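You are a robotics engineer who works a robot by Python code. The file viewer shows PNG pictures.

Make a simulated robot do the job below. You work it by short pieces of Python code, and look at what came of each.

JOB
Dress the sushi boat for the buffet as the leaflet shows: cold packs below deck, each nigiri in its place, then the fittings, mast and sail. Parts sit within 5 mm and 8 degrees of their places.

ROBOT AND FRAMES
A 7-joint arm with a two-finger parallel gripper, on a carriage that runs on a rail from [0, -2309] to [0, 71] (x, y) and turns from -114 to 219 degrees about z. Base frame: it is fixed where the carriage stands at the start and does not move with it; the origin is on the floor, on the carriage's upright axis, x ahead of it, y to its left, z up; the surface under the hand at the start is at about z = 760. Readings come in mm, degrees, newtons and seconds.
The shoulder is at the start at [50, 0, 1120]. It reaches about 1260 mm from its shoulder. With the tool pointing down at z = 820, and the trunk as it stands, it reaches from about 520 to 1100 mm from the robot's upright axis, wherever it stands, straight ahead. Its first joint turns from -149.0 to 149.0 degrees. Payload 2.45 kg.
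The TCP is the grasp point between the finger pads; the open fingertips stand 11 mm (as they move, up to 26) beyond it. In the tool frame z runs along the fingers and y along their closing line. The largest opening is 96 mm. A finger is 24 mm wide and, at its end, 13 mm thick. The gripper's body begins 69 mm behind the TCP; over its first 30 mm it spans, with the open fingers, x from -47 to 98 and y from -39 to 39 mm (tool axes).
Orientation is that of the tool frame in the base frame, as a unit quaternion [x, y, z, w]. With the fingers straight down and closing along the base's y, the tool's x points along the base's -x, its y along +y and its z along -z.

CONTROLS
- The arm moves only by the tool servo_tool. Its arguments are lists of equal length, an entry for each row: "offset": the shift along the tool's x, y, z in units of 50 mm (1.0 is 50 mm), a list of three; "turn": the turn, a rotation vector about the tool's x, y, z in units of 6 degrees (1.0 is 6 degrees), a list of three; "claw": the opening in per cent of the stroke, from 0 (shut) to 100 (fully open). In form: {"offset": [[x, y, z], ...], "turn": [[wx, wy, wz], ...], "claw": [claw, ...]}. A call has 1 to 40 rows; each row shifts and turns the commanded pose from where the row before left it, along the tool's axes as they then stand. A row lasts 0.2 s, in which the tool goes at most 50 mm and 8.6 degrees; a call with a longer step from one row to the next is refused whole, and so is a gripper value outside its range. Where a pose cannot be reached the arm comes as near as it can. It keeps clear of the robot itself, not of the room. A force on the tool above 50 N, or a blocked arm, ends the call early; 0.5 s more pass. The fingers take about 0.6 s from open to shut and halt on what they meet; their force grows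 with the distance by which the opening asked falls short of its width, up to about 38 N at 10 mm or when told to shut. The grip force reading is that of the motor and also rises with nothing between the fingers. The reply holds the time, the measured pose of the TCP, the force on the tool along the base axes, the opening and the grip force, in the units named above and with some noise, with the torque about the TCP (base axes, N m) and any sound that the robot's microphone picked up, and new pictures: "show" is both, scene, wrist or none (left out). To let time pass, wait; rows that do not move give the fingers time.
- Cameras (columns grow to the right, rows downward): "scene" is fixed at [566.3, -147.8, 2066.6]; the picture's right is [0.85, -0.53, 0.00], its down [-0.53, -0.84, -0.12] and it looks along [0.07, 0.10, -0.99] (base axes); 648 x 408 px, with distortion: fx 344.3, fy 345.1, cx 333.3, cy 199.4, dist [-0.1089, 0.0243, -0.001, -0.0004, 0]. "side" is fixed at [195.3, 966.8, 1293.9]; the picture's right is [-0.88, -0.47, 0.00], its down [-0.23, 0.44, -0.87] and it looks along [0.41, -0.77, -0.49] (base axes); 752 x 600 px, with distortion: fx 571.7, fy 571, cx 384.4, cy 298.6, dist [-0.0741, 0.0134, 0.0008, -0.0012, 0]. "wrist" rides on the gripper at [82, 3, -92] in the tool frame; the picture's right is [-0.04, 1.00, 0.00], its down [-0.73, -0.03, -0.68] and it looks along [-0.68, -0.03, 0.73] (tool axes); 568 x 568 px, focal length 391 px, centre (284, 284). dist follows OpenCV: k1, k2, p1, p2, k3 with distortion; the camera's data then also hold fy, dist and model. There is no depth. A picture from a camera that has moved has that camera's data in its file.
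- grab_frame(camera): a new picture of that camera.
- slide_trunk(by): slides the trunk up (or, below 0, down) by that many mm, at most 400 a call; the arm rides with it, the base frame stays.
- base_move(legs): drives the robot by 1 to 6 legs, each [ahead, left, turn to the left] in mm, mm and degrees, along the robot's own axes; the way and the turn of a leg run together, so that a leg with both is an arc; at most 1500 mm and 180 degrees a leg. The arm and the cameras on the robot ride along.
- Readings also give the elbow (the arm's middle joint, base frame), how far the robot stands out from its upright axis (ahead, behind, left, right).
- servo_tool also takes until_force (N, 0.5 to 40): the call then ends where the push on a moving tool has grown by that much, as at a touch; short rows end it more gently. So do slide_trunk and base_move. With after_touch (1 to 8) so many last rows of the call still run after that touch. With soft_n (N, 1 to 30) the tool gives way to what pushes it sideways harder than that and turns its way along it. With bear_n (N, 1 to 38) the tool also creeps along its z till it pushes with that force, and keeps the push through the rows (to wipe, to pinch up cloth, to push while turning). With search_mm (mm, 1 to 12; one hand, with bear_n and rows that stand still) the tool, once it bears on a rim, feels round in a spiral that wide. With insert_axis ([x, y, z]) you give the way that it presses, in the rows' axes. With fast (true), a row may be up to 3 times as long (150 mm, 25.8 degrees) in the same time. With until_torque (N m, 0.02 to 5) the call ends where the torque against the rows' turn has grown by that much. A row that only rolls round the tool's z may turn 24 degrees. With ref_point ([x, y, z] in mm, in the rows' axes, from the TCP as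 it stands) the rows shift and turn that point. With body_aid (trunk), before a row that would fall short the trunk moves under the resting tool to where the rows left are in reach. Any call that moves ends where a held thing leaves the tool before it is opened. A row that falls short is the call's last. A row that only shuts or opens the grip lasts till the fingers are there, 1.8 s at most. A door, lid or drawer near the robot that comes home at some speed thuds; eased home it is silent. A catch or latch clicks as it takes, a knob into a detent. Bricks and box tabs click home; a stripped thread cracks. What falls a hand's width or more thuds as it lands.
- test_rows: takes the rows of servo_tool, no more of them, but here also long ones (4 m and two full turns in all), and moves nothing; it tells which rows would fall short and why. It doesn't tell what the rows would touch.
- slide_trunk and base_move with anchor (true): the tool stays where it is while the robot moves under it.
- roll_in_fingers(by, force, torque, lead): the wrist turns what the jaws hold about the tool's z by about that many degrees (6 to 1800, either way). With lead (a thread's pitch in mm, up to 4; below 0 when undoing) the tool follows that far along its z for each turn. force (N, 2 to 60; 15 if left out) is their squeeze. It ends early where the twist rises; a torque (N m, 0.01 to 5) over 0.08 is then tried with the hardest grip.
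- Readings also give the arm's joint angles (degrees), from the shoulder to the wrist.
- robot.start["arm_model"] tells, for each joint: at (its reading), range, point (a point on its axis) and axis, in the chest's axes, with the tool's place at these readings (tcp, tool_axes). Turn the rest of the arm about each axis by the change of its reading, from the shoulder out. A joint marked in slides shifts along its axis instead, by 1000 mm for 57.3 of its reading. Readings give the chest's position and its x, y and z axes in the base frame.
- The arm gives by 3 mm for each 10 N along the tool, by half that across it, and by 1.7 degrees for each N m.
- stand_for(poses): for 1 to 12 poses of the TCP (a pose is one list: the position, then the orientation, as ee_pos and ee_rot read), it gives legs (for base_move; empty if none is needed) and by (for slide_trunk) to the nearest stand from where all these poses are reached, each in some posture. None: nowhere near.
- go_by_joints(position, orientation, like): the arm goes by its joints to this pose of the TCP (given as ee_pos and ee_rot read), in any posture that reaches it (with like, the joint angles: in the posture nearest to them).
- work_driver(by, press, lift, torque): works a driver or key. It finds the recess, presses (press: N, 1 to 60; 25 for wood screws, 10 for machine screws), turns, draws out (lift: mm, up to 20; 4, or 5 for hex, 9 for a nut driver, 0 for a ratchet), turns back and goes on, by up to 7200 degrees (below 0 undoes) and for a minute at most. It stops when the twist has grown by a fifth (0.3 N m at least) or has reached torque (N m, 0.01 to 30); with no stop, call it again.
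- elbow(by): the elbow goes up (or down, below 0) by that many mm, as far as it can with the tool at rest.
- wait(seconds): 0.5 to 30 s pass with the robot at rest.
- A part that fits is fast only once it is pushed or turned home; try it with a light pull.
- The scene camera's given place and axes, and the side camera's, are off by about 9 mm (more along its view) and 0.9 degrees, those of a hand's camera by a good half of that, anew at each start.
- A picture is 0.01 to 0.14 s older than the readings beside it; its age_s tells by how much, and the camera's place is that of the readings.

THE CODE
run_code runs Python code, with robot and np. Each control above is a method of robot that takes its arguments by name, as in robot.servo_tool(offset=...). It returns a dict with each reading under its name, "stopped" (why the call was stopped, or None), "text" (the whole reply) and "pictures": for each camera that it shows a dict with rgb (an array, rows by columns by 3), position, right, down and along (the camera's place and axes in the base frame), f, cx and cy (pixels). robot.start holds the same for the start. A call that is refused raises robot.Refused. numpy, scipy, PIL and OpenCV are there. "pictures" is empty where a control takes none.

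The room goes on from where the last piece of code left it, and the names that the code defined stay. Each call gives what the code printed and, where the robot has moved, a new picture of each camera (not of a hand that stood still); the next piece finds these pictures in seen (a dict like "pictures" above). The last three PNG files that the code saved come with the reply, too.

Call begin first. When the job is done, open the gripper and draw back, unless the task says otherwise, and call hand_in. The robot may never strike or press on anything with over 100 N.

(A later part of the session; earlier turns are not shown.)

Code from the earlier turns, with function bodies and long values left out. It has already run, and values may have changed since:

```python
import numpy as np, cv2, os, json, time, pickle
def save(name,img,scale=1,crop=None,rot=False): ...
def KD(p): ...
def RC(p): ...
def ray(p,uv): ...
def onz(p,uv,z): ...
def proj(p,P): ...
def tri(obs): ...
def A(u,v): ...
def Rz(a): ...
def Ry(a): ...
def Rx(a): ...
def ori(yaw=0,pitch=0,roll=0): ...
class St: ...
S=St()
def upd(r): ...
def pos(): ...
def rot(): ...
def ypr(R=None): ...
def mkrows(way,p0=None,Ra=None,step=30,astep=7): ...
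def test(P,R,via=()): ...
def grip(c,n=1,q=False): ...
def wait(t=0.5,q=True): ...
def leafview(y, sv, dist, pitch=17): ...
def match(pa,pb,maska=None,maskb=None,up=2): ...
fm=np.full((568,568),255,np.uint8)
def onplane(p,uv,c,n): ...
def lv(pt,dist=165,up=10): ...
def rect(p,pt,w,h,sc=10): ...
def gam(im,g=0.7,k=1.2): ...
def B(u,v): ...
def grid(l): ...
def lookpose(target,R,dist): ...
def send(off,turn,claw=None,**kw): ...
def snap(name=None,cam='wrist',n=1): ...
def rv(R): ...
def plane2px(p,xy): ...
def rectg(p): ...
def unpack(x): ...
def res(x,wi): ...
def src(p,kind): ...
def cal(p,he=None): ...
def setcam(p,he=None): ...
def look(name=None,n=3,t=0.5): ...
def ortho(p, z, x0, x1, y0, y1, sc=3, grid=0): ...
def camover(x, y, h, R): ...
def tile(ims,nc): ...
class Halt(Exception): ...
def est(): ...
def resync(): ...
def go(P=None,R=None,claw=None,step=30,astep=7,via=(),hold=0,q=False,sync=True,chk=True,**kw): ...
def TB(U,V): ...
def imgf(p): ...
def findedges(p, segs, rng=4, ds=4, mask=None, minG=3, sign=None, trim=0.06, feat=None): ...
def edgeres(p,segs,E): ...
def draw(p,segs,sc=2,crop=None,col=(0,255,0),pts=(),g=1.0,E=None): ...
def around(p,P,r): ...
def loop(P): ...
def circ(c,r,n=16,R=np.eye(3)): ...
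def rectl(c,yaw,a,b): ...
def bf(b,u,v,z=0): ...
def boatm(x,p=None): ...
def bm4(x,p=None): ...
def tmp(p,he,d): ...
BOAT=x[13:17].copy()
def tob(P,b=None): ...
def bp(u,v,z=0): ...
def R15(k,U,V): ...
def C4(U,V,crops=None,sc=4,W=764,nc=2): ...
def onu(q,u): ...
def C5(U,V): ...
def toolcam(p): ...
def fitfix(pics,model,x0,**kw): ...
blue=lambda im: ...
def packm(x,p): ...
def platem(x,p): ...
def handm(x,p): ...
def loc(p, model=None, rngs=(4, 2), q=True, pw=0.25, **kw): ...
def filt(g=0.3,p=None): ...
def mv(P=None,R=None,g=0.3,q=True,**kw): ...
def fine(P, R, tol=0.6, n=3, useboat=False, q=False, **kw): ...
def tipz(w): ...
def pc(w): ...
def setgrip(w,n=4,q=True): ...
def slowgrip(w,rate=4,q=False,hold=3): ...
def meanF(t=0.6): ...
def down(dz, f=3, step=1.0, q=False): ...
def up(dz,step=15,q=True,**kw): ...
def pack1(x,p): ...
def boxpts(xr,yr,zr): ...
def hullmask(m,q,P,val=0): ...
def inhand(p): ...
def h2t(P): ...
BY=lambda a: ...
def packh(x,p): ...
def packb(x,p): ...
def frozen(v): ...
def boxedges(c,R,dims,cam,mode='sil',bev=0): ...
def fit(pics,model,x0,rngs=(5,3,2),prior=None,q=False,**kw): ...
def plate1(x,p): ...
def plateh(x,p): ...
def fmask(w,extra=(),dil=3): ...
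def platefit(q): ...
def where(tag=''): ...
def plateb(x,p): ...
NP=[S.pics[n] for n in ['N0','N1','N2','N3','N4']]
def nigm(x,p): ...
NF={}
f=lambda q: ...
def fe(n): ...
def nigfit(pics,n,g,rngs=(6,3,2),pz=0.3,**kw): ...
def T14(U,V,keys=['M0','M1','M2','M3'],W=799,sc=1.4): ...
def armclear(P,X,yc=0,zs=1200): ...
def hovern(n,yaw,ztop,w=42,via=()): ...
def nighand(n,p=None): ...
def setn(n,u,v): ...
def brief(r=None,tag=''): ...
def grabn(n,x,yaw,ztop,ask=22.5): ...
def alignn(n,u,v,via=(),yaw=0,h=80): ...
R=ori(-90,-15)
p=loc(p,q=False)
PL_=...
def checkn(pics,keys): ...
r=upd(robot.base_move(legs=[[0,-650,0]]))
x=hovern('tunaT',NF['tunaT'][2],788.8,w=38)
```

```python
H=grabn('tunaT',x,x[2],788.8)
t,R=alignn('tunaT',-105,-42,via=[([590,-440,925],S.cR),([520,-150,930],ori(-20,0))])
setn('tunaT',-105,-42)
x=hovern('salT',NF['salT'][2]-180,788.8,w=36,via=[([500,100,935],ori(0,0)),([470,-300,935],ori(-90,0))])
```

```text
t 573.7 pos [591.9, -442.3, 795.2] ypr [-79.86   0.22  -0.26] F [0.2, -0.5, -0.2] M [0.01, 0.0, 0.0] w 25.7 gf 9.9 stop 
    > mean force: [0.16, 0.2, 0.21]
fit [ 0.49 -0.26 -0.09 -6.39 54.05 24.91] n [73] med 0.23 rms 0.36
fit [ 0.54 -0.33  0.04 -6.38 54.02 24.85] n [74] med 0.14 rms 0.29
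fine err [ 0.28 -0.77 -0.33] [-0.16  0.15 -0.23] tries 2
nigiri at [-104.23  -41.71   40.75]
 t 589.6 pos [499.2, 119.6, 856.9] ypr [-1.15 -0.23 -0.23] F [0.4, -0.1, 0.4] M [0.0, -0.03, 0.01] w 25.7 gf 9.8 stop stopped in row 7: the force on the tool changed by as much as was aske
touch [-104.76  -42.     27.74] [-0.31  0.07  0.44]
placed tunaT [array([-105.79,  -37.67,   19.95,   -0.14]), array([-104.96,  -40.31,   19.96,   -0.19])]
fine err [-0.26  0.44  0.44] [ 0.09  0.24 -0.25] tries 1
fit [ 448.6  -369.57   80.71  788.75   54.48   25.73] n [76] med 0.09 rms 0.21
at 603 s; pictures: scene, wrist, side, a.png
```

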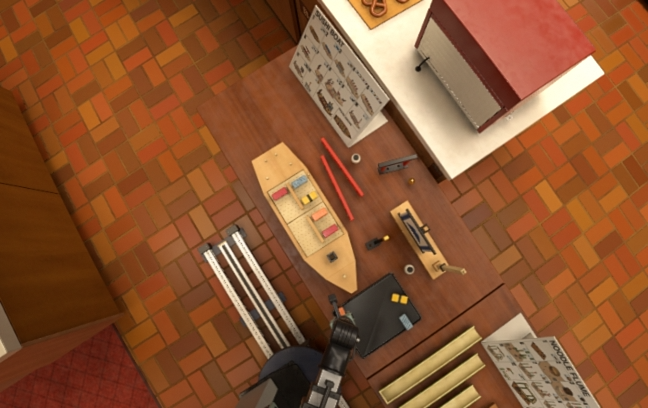

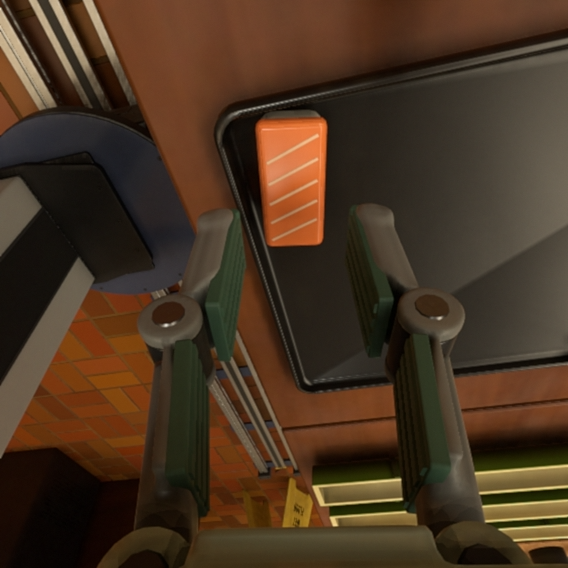

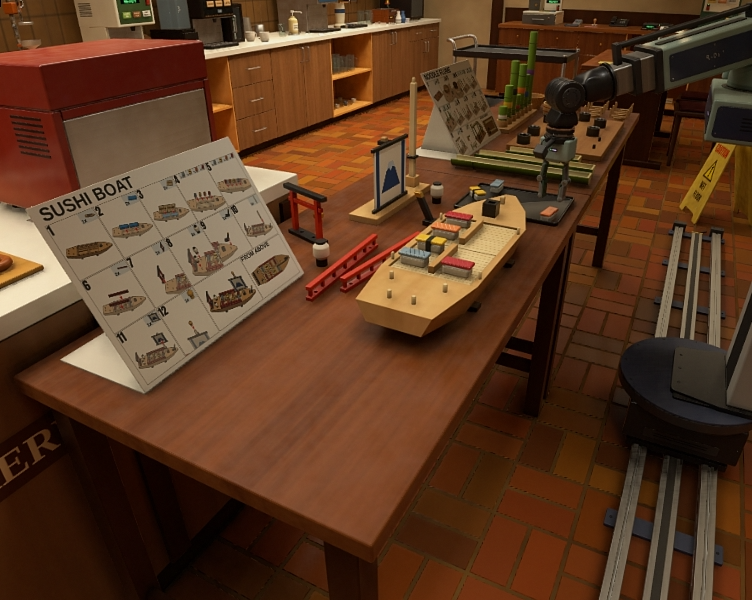

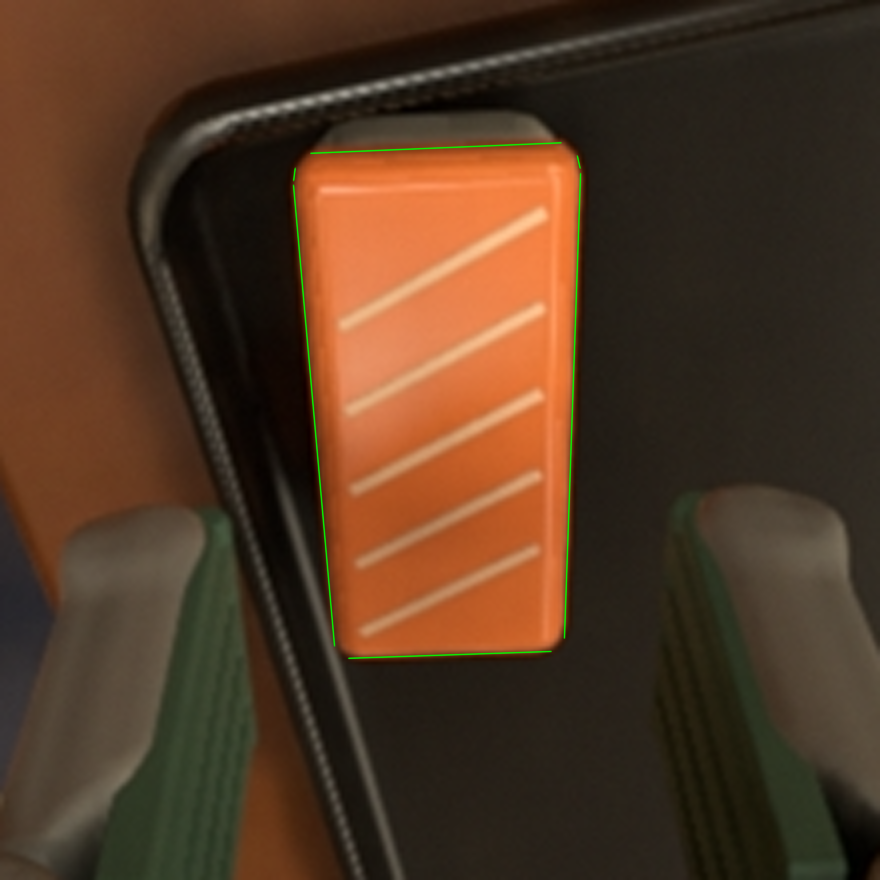

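```python
p=look('rim'); p['mask']=fmask(36)
def traym(x,p):
    c=np.array([x[0],x[1],x[3]]); L=rectl(c,x[2],x[4],x[5]); return [(a+(b-a)*.08,b-(b-a)*.08) for a,b in L]
xt=fit(NP+[p],traym,[558,-447,0,770,256,202],feat=lambda im:np.log(im[...,0]+5)-np.log(im[...,2]+5),minG=0.03,rngs=(6,3,2))
save('a.png',tile([draw(q_,traym(xt,q_),1.4,g=.7) for q_ in [p,NP[0],NP[1],NP[4]]],2))
```

```text
fit [ 557.62 -445.41    0.    769.54  262.28  205.5 ] n [141, 71, 63, 109, 103, 82] med 0.33 rms 0.66
at 603 s; pictures: scene, wrist, side, a.png
```

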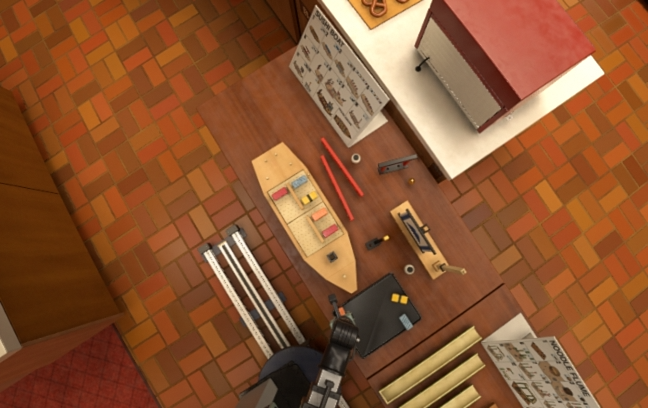

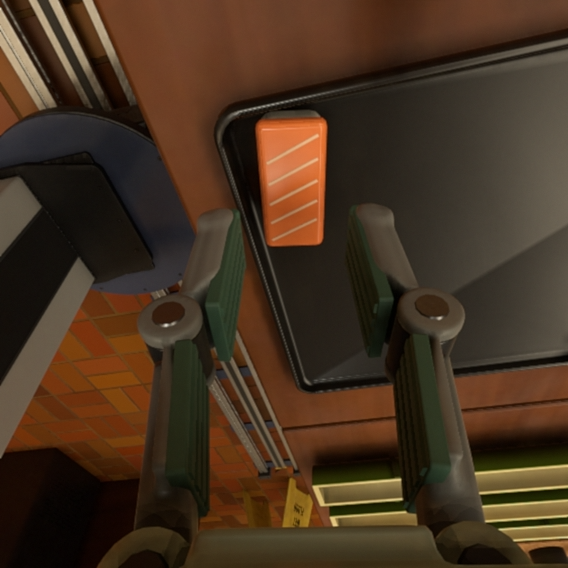

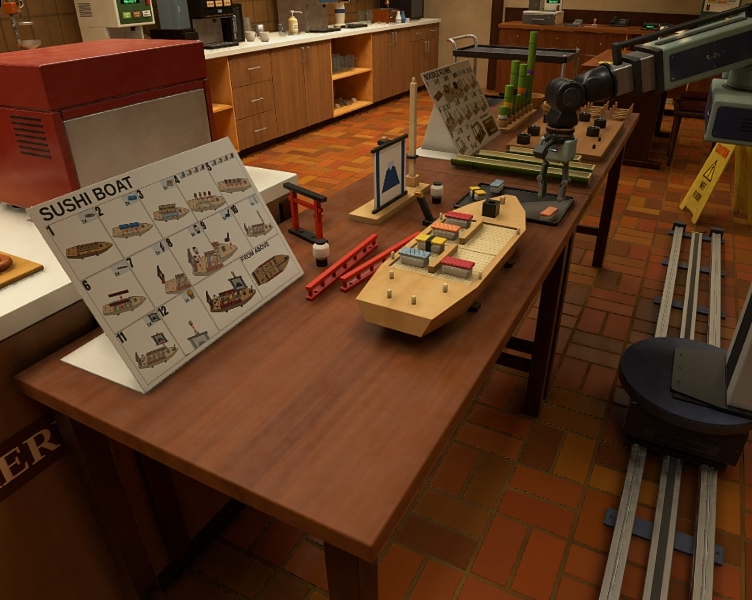

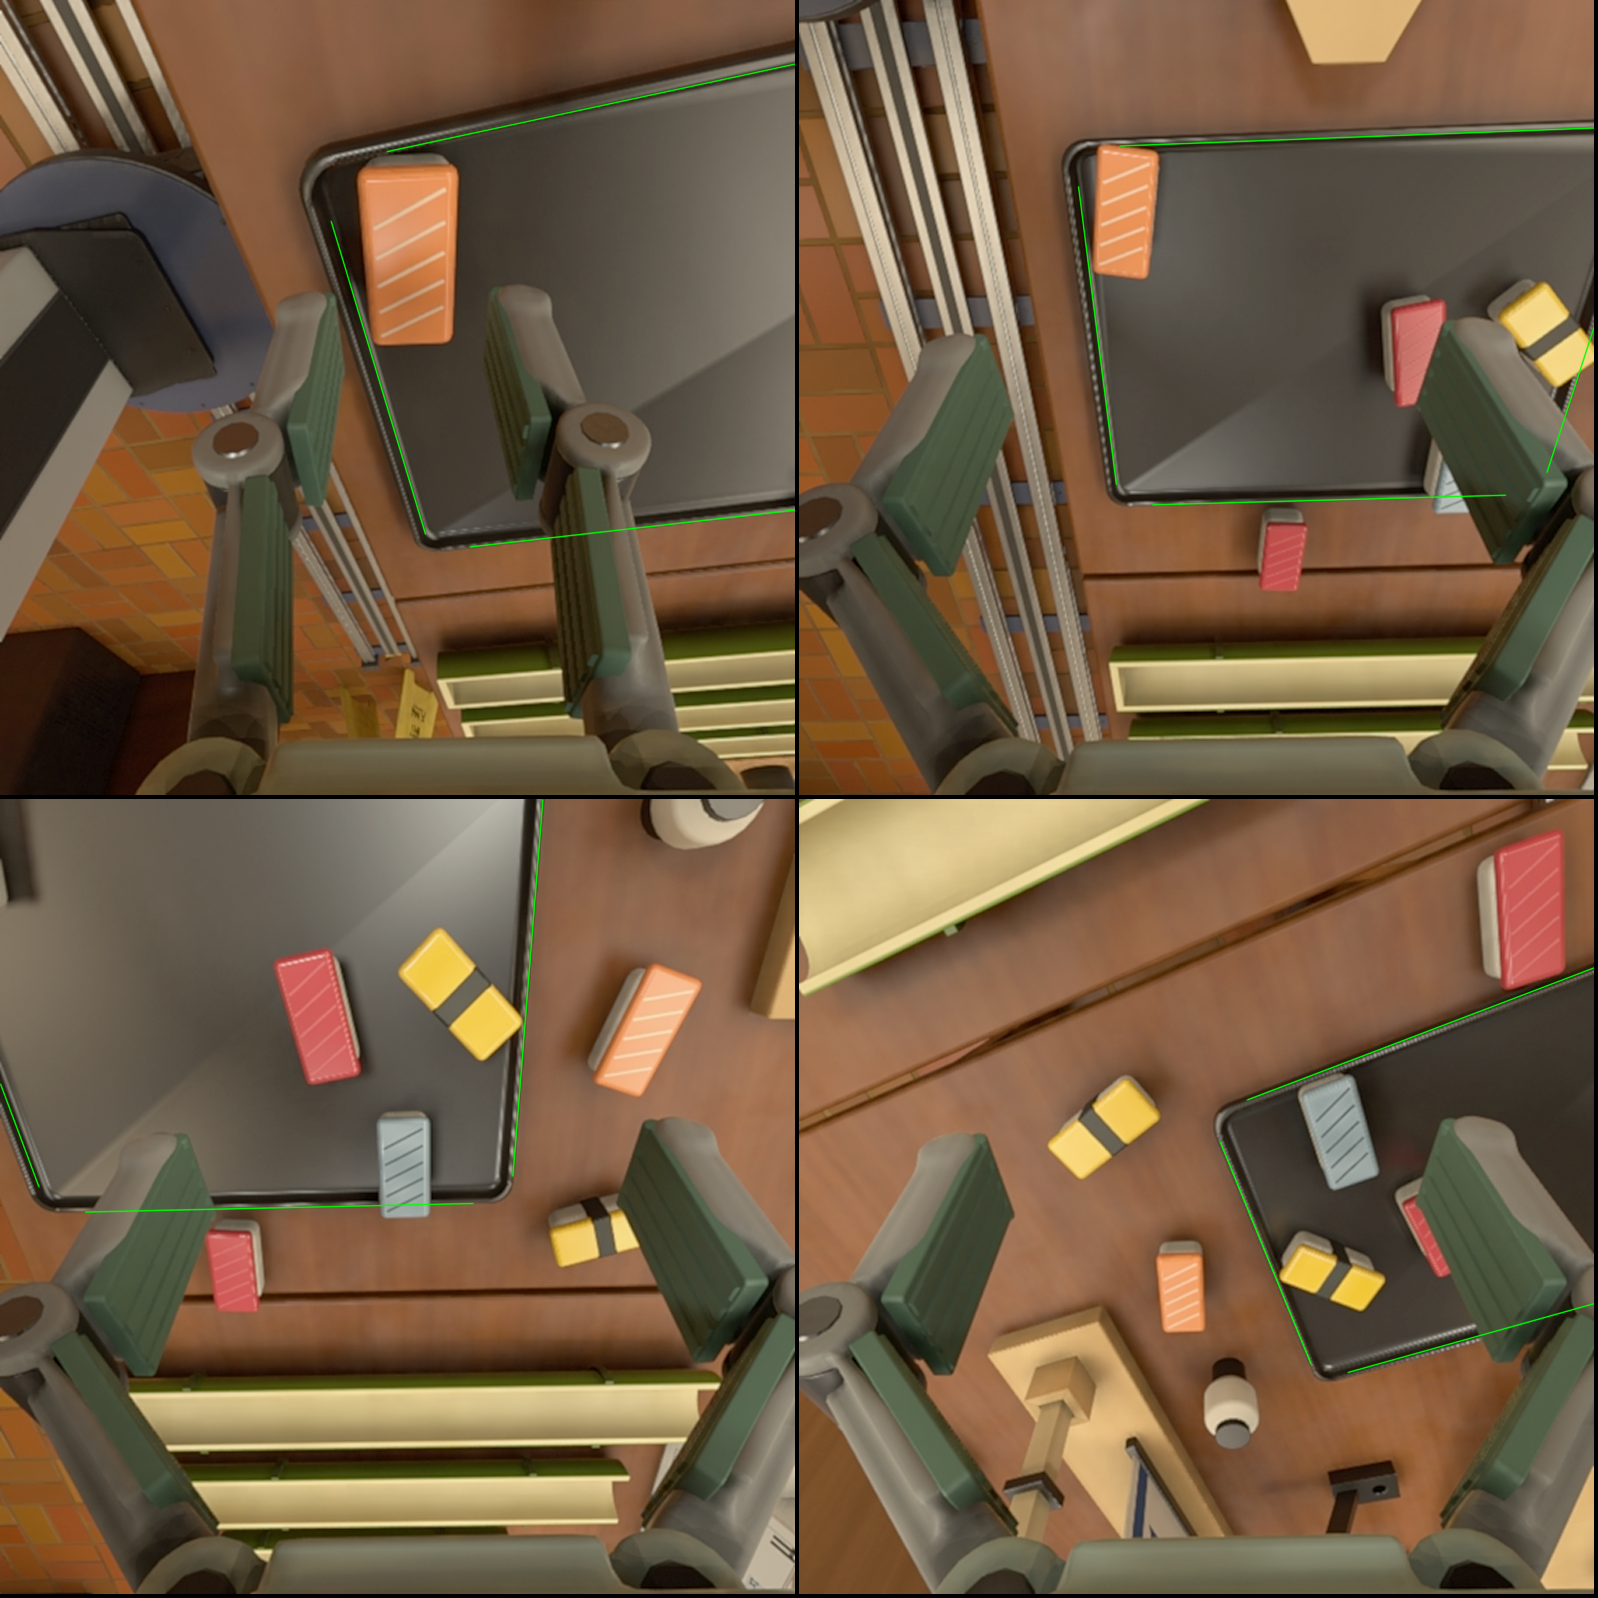

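```python
S.dz=6
def nighand(n,p=None):
    q=inhand(p or look()); q['mask']=False
    return nigfit([q],n,[0,0,0,-S.dz-.3],pz=2,rngs=(8,4,2))
def grabn(n,x,yaw,ztop,ask=22.5,dz=6):
    S.dz=dz; R=ori(yaw,0); P=np.array([x[0],x[1],ztop+dz])
    mv(P+[0,0,12],R,step=12); r=mv(P,R,step=2,until_force=3)
    if r['stopped']: raise Halt('touched')
    slowgrip(30,rate=6,hold=1,q=True); r=slowgrip(ask,rate=3.7)
    if not(23.5<r['grip_width']<29 and r['gripper_force']>4): raise Halt('grip?')
    up(12,step=3); up(50); H=nighand(n); return H
def alignn(n,u,v,via=(),yaw=0,h=85):
    mv(bp(u,v,h),BY(yaw),via=via,step=30)
    H=nighand(n); R=BY(yaw-H[2]); t=bp(u,v,-4.3+25-H[3])-Rz(BOAT[2]+yaw)@[H[0],H[1],0]
    if abs(H[0])>5 or abs(H[3]+S.dz+.3)>2.5 or S.last['grip_width']<23.5: raise Halt('hold changed')
    p=fine(t+[0,0,14],R,step=12,tol=0.8,n=2); print('nigiri at',tob(p['T']+Rz(BOAT[2]+yaw)@[H[0],H[1],0]))
    return t,R
H=grabn('salT',x,x[2]-180,788.8,dz=12.5)
t,R=alignn('salT',-35,-42,via=[([452,-365,935],S.cR),([490,-150,935],ori(-20,0))])
```

```text
t 609.7 pos [448.1, -370.4, 801.0] ypr [-99.24  -0.15  -0.17] F [0.2, 0.1, -0.5] M [0.01, -0.01, -0.02] w 26.0 gf 10.0 stop 
    > mean force: [0.02, 0.01, 0.08]
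fit [ -1.06  -0.03   0.39 -12.9   54.06  24.7 ] n [68] med 0.37 rms 0.64
fit [ -1.21  -0.32  -0.28 -12.88  54.44  24.68] n [64] med 0.36 rms 0.69
fine err [ 0.31  0.47 -0.85] [-0.17 -0.04  0.04] tries 2
nigiri at [-35.47 -41.7   46.73]
at 622 s; pictures: scene, wrist, side
```

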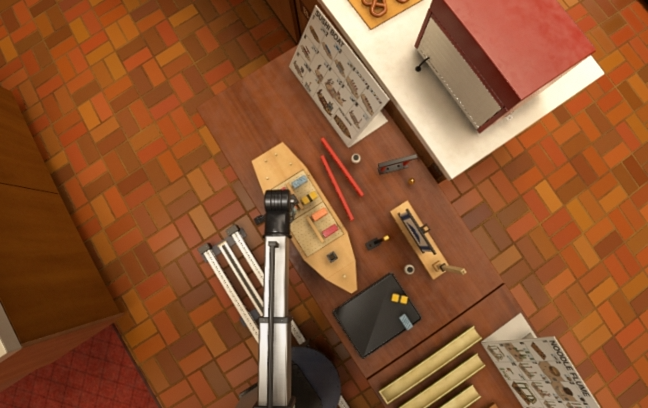

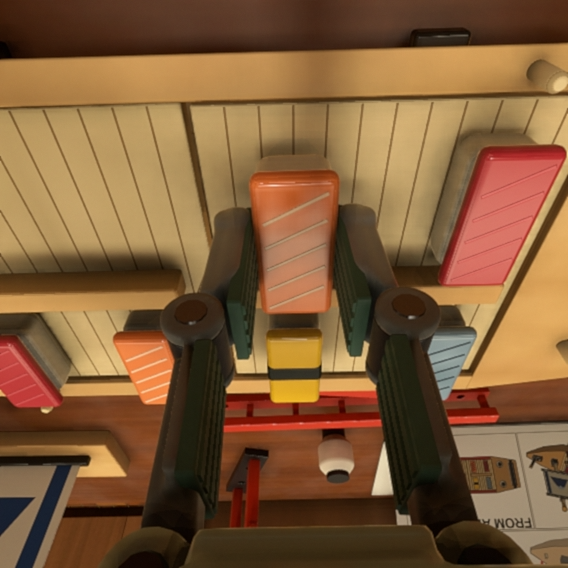

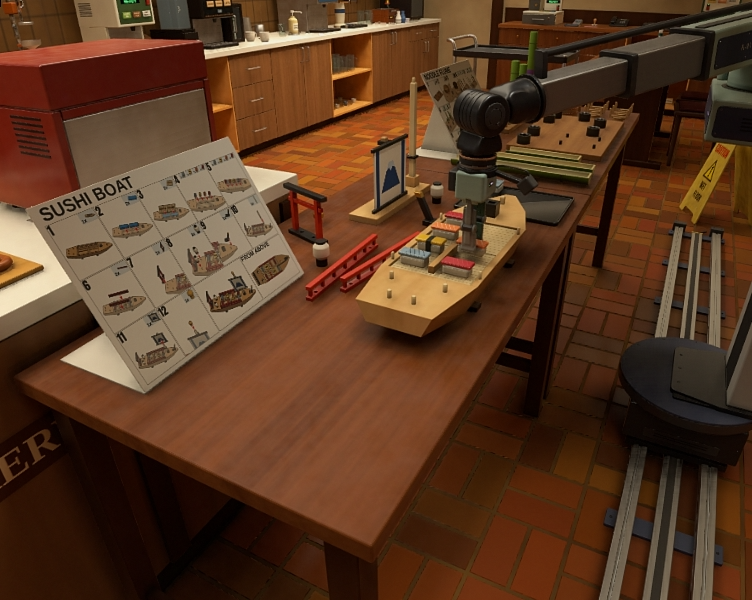

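```python
setn('salT',-35,-42)
x=hovern('tamT',NF['tamT'][2],788.8,w=37,via=[([500,30,940],ori(0,0)),([630,-400,935],ori(-45,0))])
H=grabn('tamT',x,x[2],788.8,dz=12)
t,R=alignn('tamT',35,-42,via=[([650,-430,935],S.cR),([520,-150,935],ori(-10,0))])
```

```text
t 625.3 pos [499.4, 50.8, 864.9] ypr [-0.57  0.   -0.23] F [-0.3, -0.6, 0.6] M [0.0, 0.01, 0.01] w 26.0 gf 10.1 stop stopped in row 6: the force on the tool changed by as much as was aske
touch [-35.87 -40.65  35.48] [ 0.1  -0.08  0.4 ]
placed salT [array([-34.94, -40.67,  19.96,   0.66]), array([-35.44, -41.06,  19.96,   0.66])]
  !! off command by [-2.8   0.31 -4.2 ]
fine err [ 0.61  0.08 -1.05] [-0.04 -0.02 -0.02] tries 1
fit [ 656.89 -435.95  -46.02  788.75   54.63   25.49] n [66] med 0.13 rms 0.23
 t 644.8 pos [655.9, -436.1, 800.9] ypr [-46.31  -0.05   0.11] F [0.1, -0.5, 0.3] M [-0.01, 0.01, 0.02] w 25.4 gf 9.5 stop 
    > mean force: [0.09, -0.13, -0.01]
fit [ -0.55  -0.26   0.1  -12.39  54.47  25.19] n [64] med 0.12 rms 0.25
fit [ -0.61  -0.34   0.1  -12.38  54.35  24.9 ] n [61] med 0.3 rms 0.48
fine err [ 0.01  0.13 -0.67] [ 0.52 -0.03  0.2 ] tries 2
nigiri at [ 34.87 -41.99  46.41]
at 657 s; pictures: scene, wrist, side, a.png
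```

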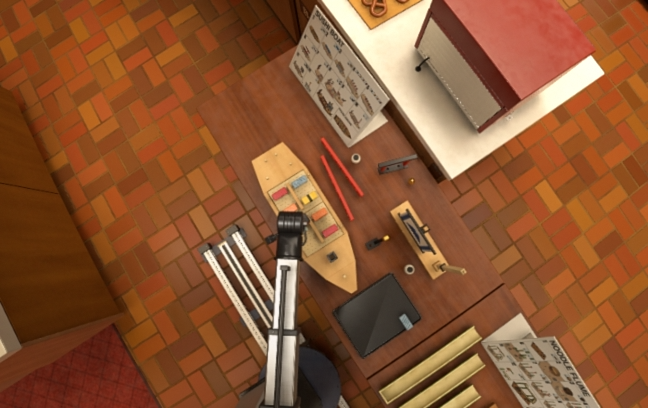

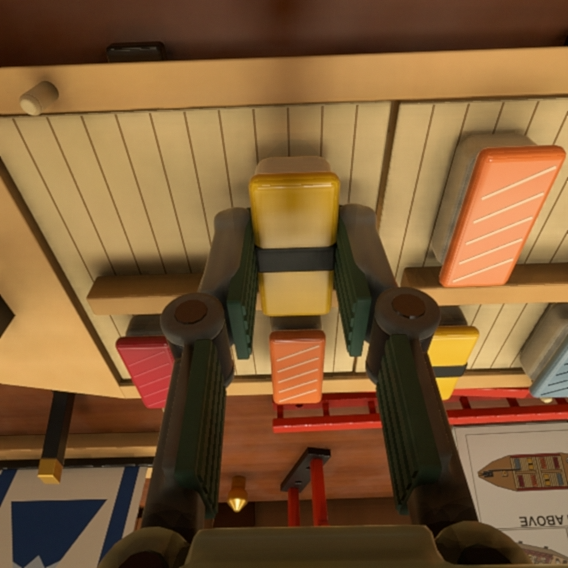

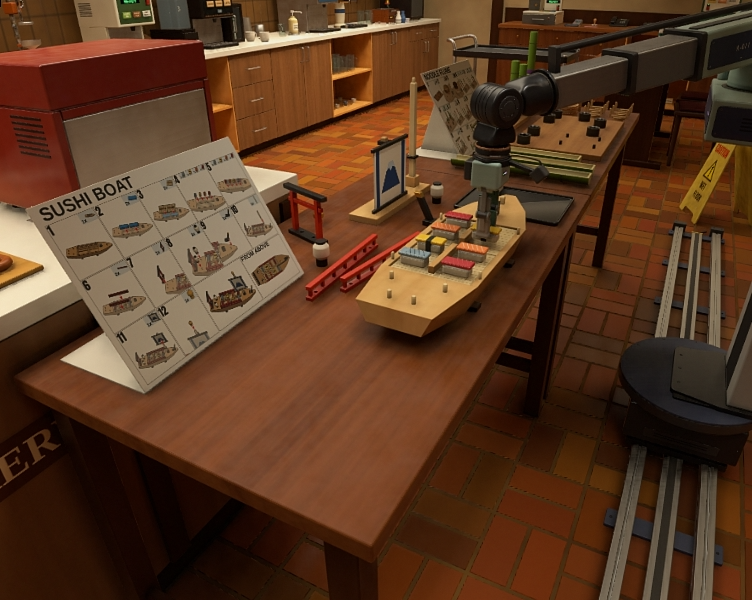

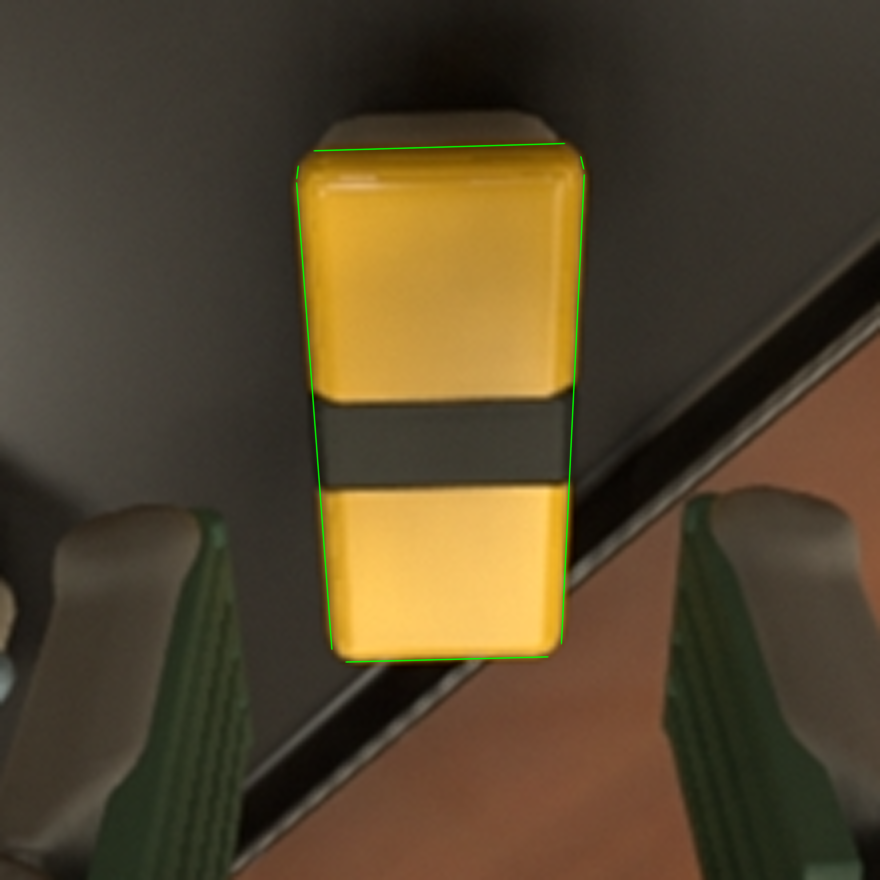

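```python
setn('tamT',35,-42)
x=hovern('blueT',NF['blueT'][2]-180,788.8,w=40,via=[([500,-40,940],ori(0,0)),([620,-470,935],ori(-90,0))])
H=grabn('blueT',x,x[2]-180,788.8,dz=7)
t,R=alignn('blueT',105,-42,via=[([625,-510,935],S.cR),([510,-220,935],ori(-10,0))])
setn('blueT',105,-42); up(50)
R=ori(-90,-15); mv(camover(540,130,1080,R),R,claw=100,via=[([520,-50,985],ori(-20,0))]); p=look('row2'); p['mask']=fm; p=loc(p,q=False)
checkn([p],PL_)
R=ori(-90,-25); mv(camover(540,20,1080,R),R); p2=look('row3'); p2['mask']=fm; p2=loc(p2,q=False)
checkn([p,p2],PL_)
```

```text
t 660.1 pos [496.0, -20.5, 862.2] ypr [-0.8  -0.    0.46] F [0.3, 0.8, 0.2] M [0.0, 0.04, 0.0] w 25.4 gf 10.1 stop stopped in row 8: the force on the tool changed by as much as was aske
touch [ 34.55 -42.9   33.23] [-0.08  0.16  0.5 ]
placed tamT [array([ 34.49, -41.36,  19.96,   0.17]), array([ 34.4 , -42.44,  19.96,   0.15])]
fine err [-0.79  0.19  0.29] [-0.3  -0.   -0.13] tries 1
fit [ 629.87 -519.23   90.03  788.74   54.02   24.97] n [74] med 0.14 rms 0.37
 t 680.4 pos [631.1, -517.8, 796.8] ypr [-89.92  -0.4   -0.08] F [-0.5, 0.3, -0.5] M [-0.01, 0.0, 0.0] w 25.7 gf 10.5 stop 
    > mean force: [0.11, 0.02, 0.14]
fit [-0.87 -0.29  0.19 -7.39 53.85 25.  ] n [49] med 0.14 rms 0.33
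fit [-0.8  -0.34  0.04 -7.38 53.56 24.43] n [53] med 0.35 rms 0.62
fine err [-0.18 -0.48 -0.43] [-0.12  0.22  0.02] tries 2
nigiri at [105.48 -42.17  41.65]
 t 696.2 pos [497.2, -92.8, 859.6] ypr [-0.92 -0.34 -0.23] F [-0.1, -1.0, 0.7] M [0.01, 0.03, 0.0] w 25.7 gf 10.4 stop stopped in row 7: the force on the tool changed by as much as was aske
touch [107.12 -41.08  30.11] [0.42 0.09 0.39]
placed blueT [array([107.31, -40.27,  19.95,   0.24]), array([106.53, -40.48,  19.95,   0.25])]
loc d [ 0.36  0.04  0.39  0.15 -0.34  0.15] n 382 med 0.06
blue [ 0.82  1.36 20.38] yaw 0.0 [55.25 25.08] [78]
tam [ 0.32  0.67 20.37] yaw 0.0 [55.02 24.52] [64]
sal [-0.07  0.16 20.35] yaw 0.0 [54.91 23.4 ] [74]
tuna [-0.42  0.71 20.36] yaw -0.3 [55.13 24.43] [76]
tunaT [ 0.09  1.15 20.38] yaw -0.2 [55.32 25.3 ] [78]
salT [ 0.12  0.57 20.39] yaw 0.2 [55.57 24.27] [76]
tamT [-0.68 -0.94 20.37] yaw 0.0 [55.43 23.98] [66]
blueT [ 2.65  0.59 20.38] yaw -0.0 [55.57 22.59] [73]
loc d [ 0.42  0.03  0.12  0.33 -0.13  0.23] n 281 med 0.05
blue [ 0.82  1.36 20.38] yaw 0.0 [55.25 25.08] [78, 0]
tam [ 0.43  0.58 20.11] yaw 0.1 [55.26 24.89] [65, 65]
sal [-0.31 -0.01 20.71] yaw -0.3 [54.92 24.39] [74, 74]
tuna [-0.45  0.67 20.39] yaw -0.3 [55.14 24.37] [76, 76]
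tunaT [ 0.09  1.15 20.38] yaw -0.2 [55.32 25.3 ] [78, 0]
salT [ 0.22  0.53 20.16] yaw 0.3 [55.68 24.68] [76, 76]
tamT [-0.47 -1.04 20.06] yaw 0.2 [55.6  24.59] [66, 66]
blueT [ 2.14  0.69 20.84] yaw -0.0 [55.47 23.33] [73, 76]
at 709 s; pictures: scene, wrist, side, a.png
```

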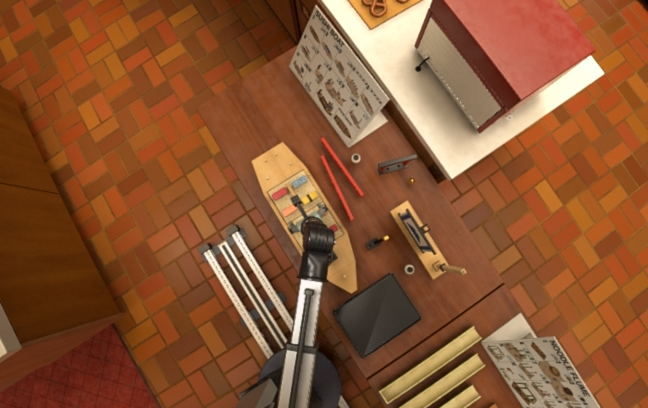

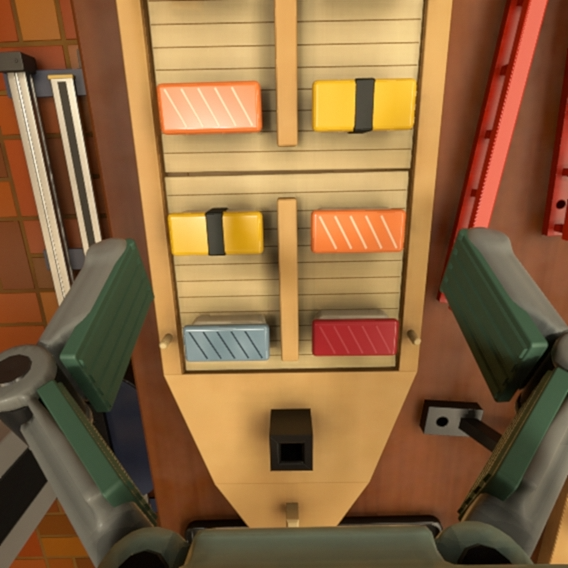

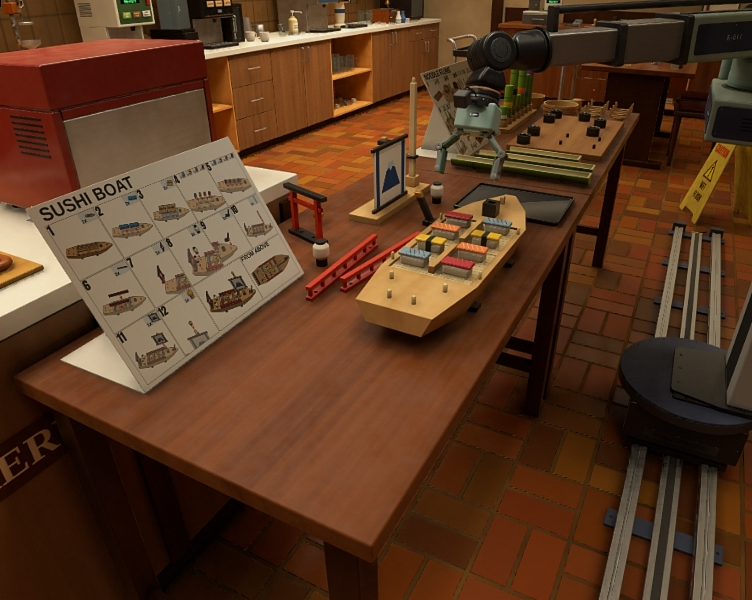

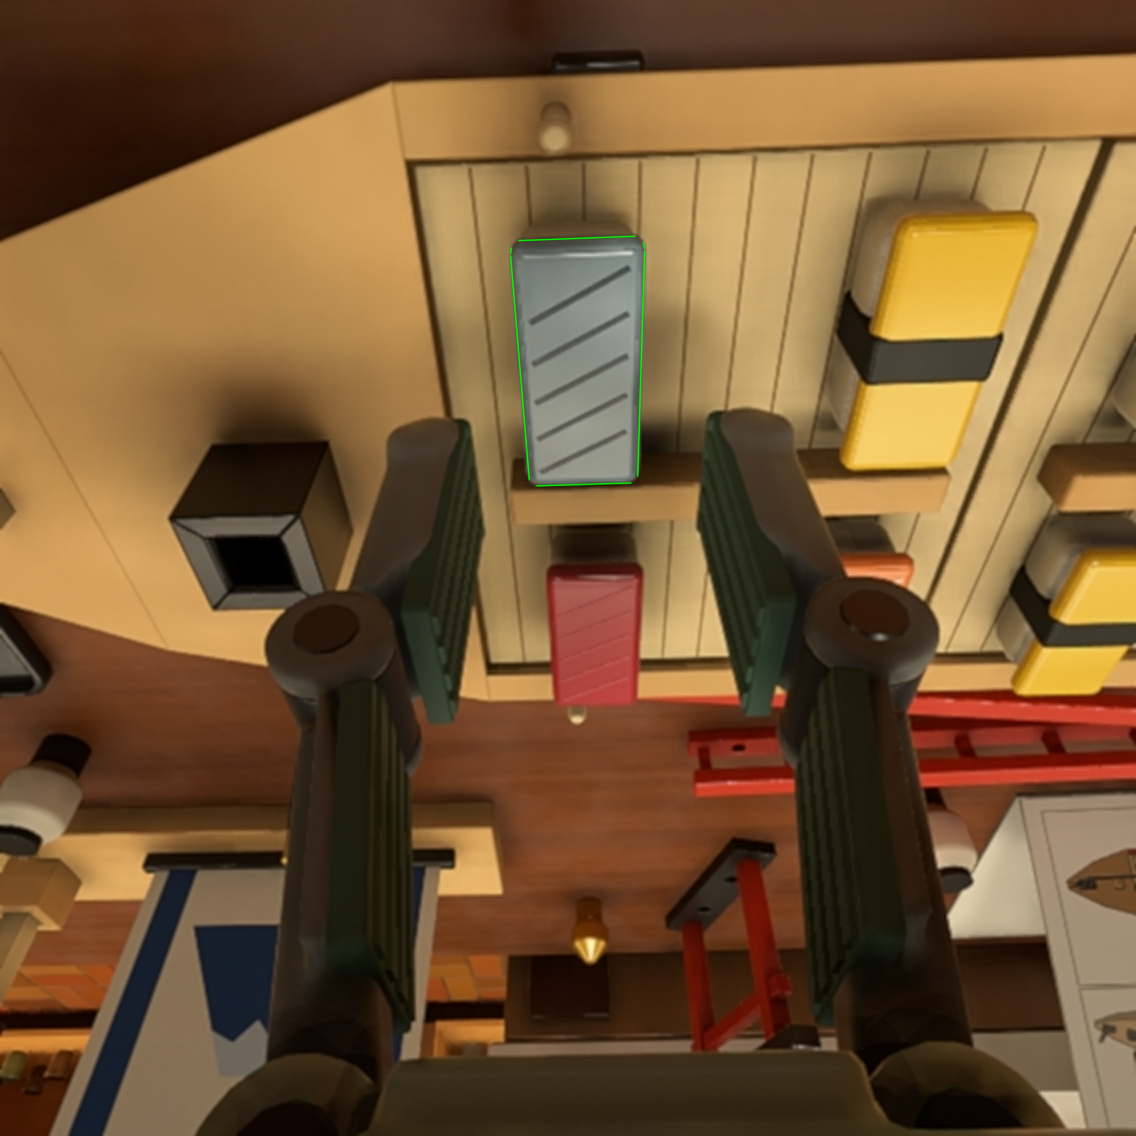

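```python
mv([540,-330,1000],ori(0,0))
r=upd(robot.base_move(legs=[[0,360,0]])); brief(r); print(r['robot x, y, heading'],r['chest position'])
wait(0.5); resync()
L=[('R0',(610,50,1000),ori(0,-5)),('R1',(640,150,940),ori(0,0)),('R2',(620,-40,950),ori(0,0)),('R3',(720,220,1000),ori(-90,-10)),('R4',(700,-130,1000),ori(90,-10))]
for n,c,R in L:
    P=camover(*c,R); print(n,P)
    if n in('R3','R4'): mv(np.r_[S.cp[:2],940],S.cR)
    mv(P,R,via=[([690,60,940],ori(0,0))] if n=='R4' else []); p=look(n); p['mask']=fm
save('a.png',tile([draw(S.pics[n],[],1.4) for n in ['R0','R1','R3','R4']],2))
```

```text
t 715.6 pos [540.4, 32.6, 1000.9] ypr [ 0.   -0.23 -0.23] F [0.9, -0.7, 0.1] M [-0.02, -0.03, 0.02] w 95.4 gf 0.1 stop 
[1.2, -303.2, 0.3] [-0.5, -301.5, 1201.1]
R0 [681.94  52.36 909.11]
R1 [719.59 152.36 855.72]
R2 [699.59 -37.64 865.72]
R3 [722.36 156.26 903.18]
R4 [697.64 -66.26 903.18]
at 739 s; pictures: scene, wrist, side, a.png
```

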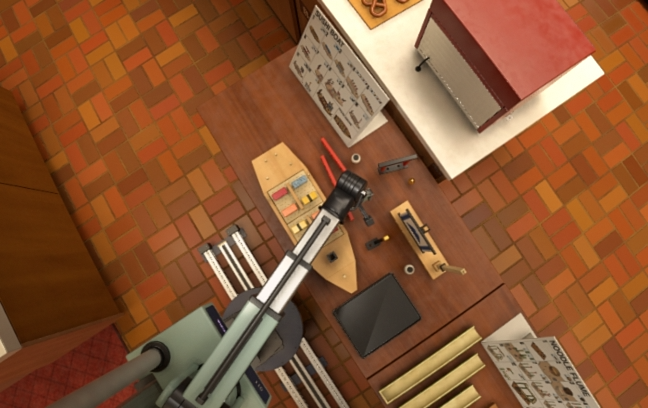

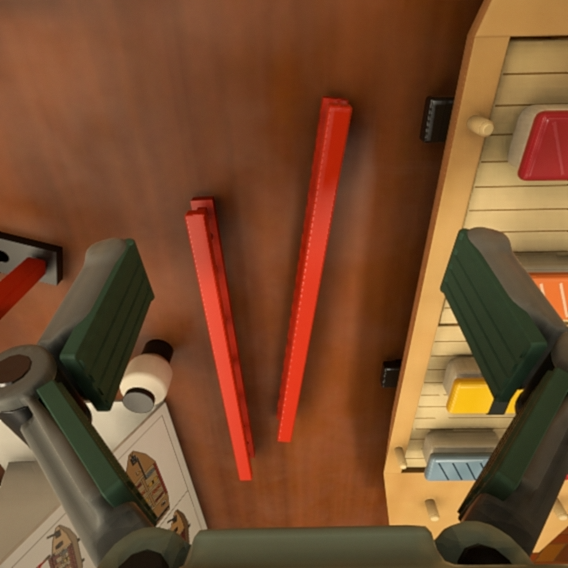

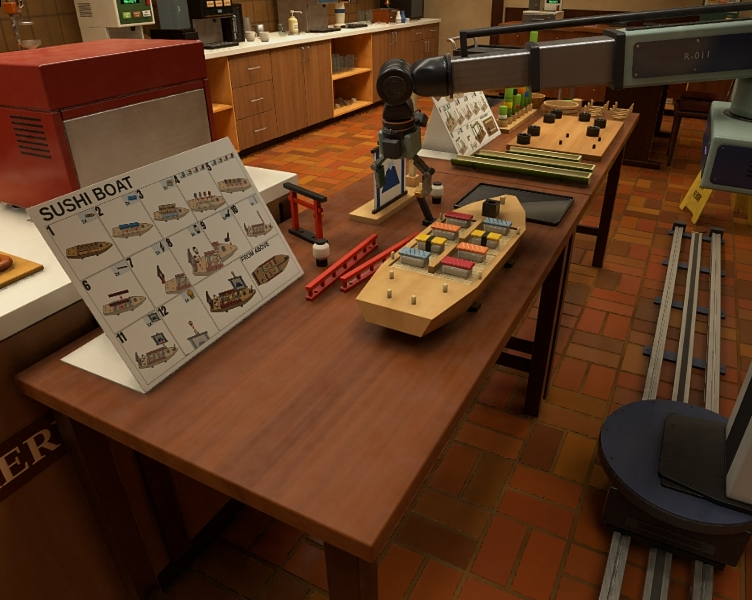

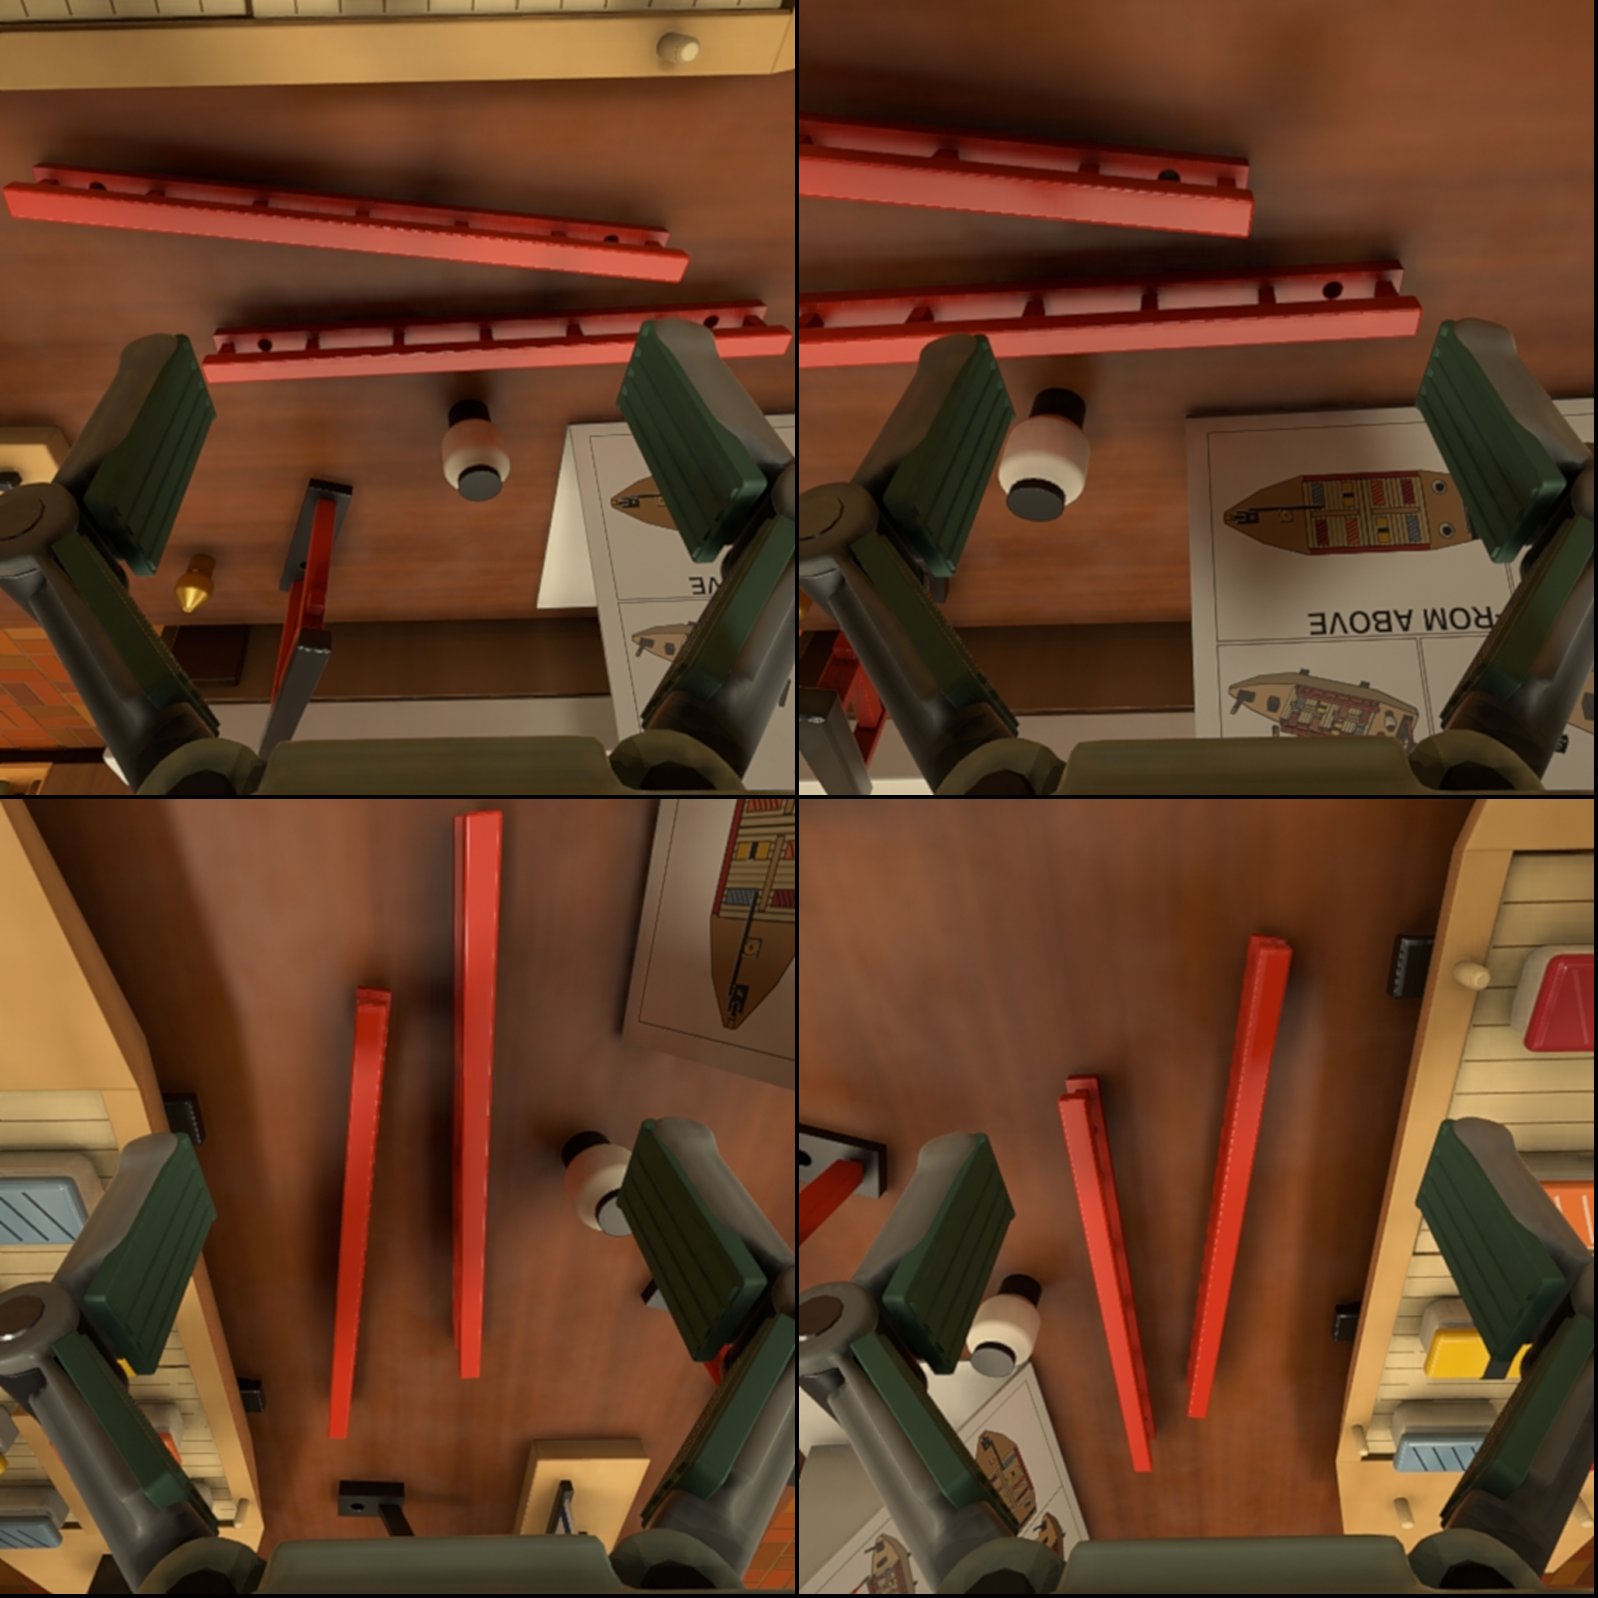

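```python
K_=['R0','R1','R3','R4']
D={}
for n,l in {'A top -y':[(8,200),(338,1438),(1275,950)],'A top +y':[(685,268),(1251,218),(372,1006),(1197,1417)],'B top -y':[(205,373),(470,1377),(1072,1102)],'B top +y':[(789,342),(1420,321),(484,813),(1143,1470)],'B hole +y':[(711,321),(1332,290)],'A foot +y':[(667,231),(1248,159),(358,987)]}.items():
    P,e=tri([T14(*q,keys=K_) for q in l]); print(n,P,np.abs(e).max()); D[n]=P
RP=[S.pics['R%d'%i] for i in range(5)]
red=lambda im:np.log(im[...,0]+8)-np.log(im[...,1]+8)
def railparts(c,R,cam,d):
    L,wt,H,ht,wb,hb=d
    return boxedges(c+R@[0,0,H-ht/2],R,[L,wt,ht],cam,bev=1)+boxedges(c+R@[0,0,hb/2],R,[L,wb,hb],cam,bev=0.7)
def railm(x,p):
    return sum([railparts(np.array([x[3*i],x[3*i+1],760.]),Rz(x[3*i+2]),p['position'],x[6:12]) for i in range(2)],[])
g=[]
for k in 'AB':
    a,b=D[k+' top -y'],D[k+' top +y']; g+=[*((a+b)/2)[:2],np.degrees(np.arctan2(*(b-a)[1::-1]))]
print(g)
xr=fit(RP,railm,g+[272,12,28,7,14,6],rngs=(2.5,2,1.5),minG=4)
ims=[draw(RP[1],railm(xr,RP[1]),4,(280,80,480,260)),draw(RP[1],[],4,(280,80,480,260),g=.7),draw(RP[3],railm(xr,RP[3]),4,(220,0,420,180)),draw(RP[2],railm(xr,RP[2]),4,(60,60,260,240))]
save('a.png',tile(ims,2))
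```

```text
A top -y [672.68 -98.72 789.42] 0.8453785631109723
A top +y [708.97 166.9  789.66] 1.393792938142866
B top -y [754.15 -43.33 789.8 ] 1.0300246271331162
B top +y [747.36 224.79 788.94] 1.5561391723632312
B hole +y [748.95 200.55 766.19] 0.5426298950988553
A foot +y [702.67 168.19 763.73] 1.4169165968594228
[np.float64(690.8222390482781), np.float64(34.087717565802926), np.float64(82.22017501454978), np.float64(750.7572968888727), np.float64(90.72974271218112), np.float64(91.45076321613779)]
fit [690.76  34.37  82.12 750.67  90.56  91.34 268.96  11.03  30.9    8.62  13.4    4.52] n [361, 256, 214, 436, 362] med 0.31 rms 0.53
at 739 s; pictures: a.png
```

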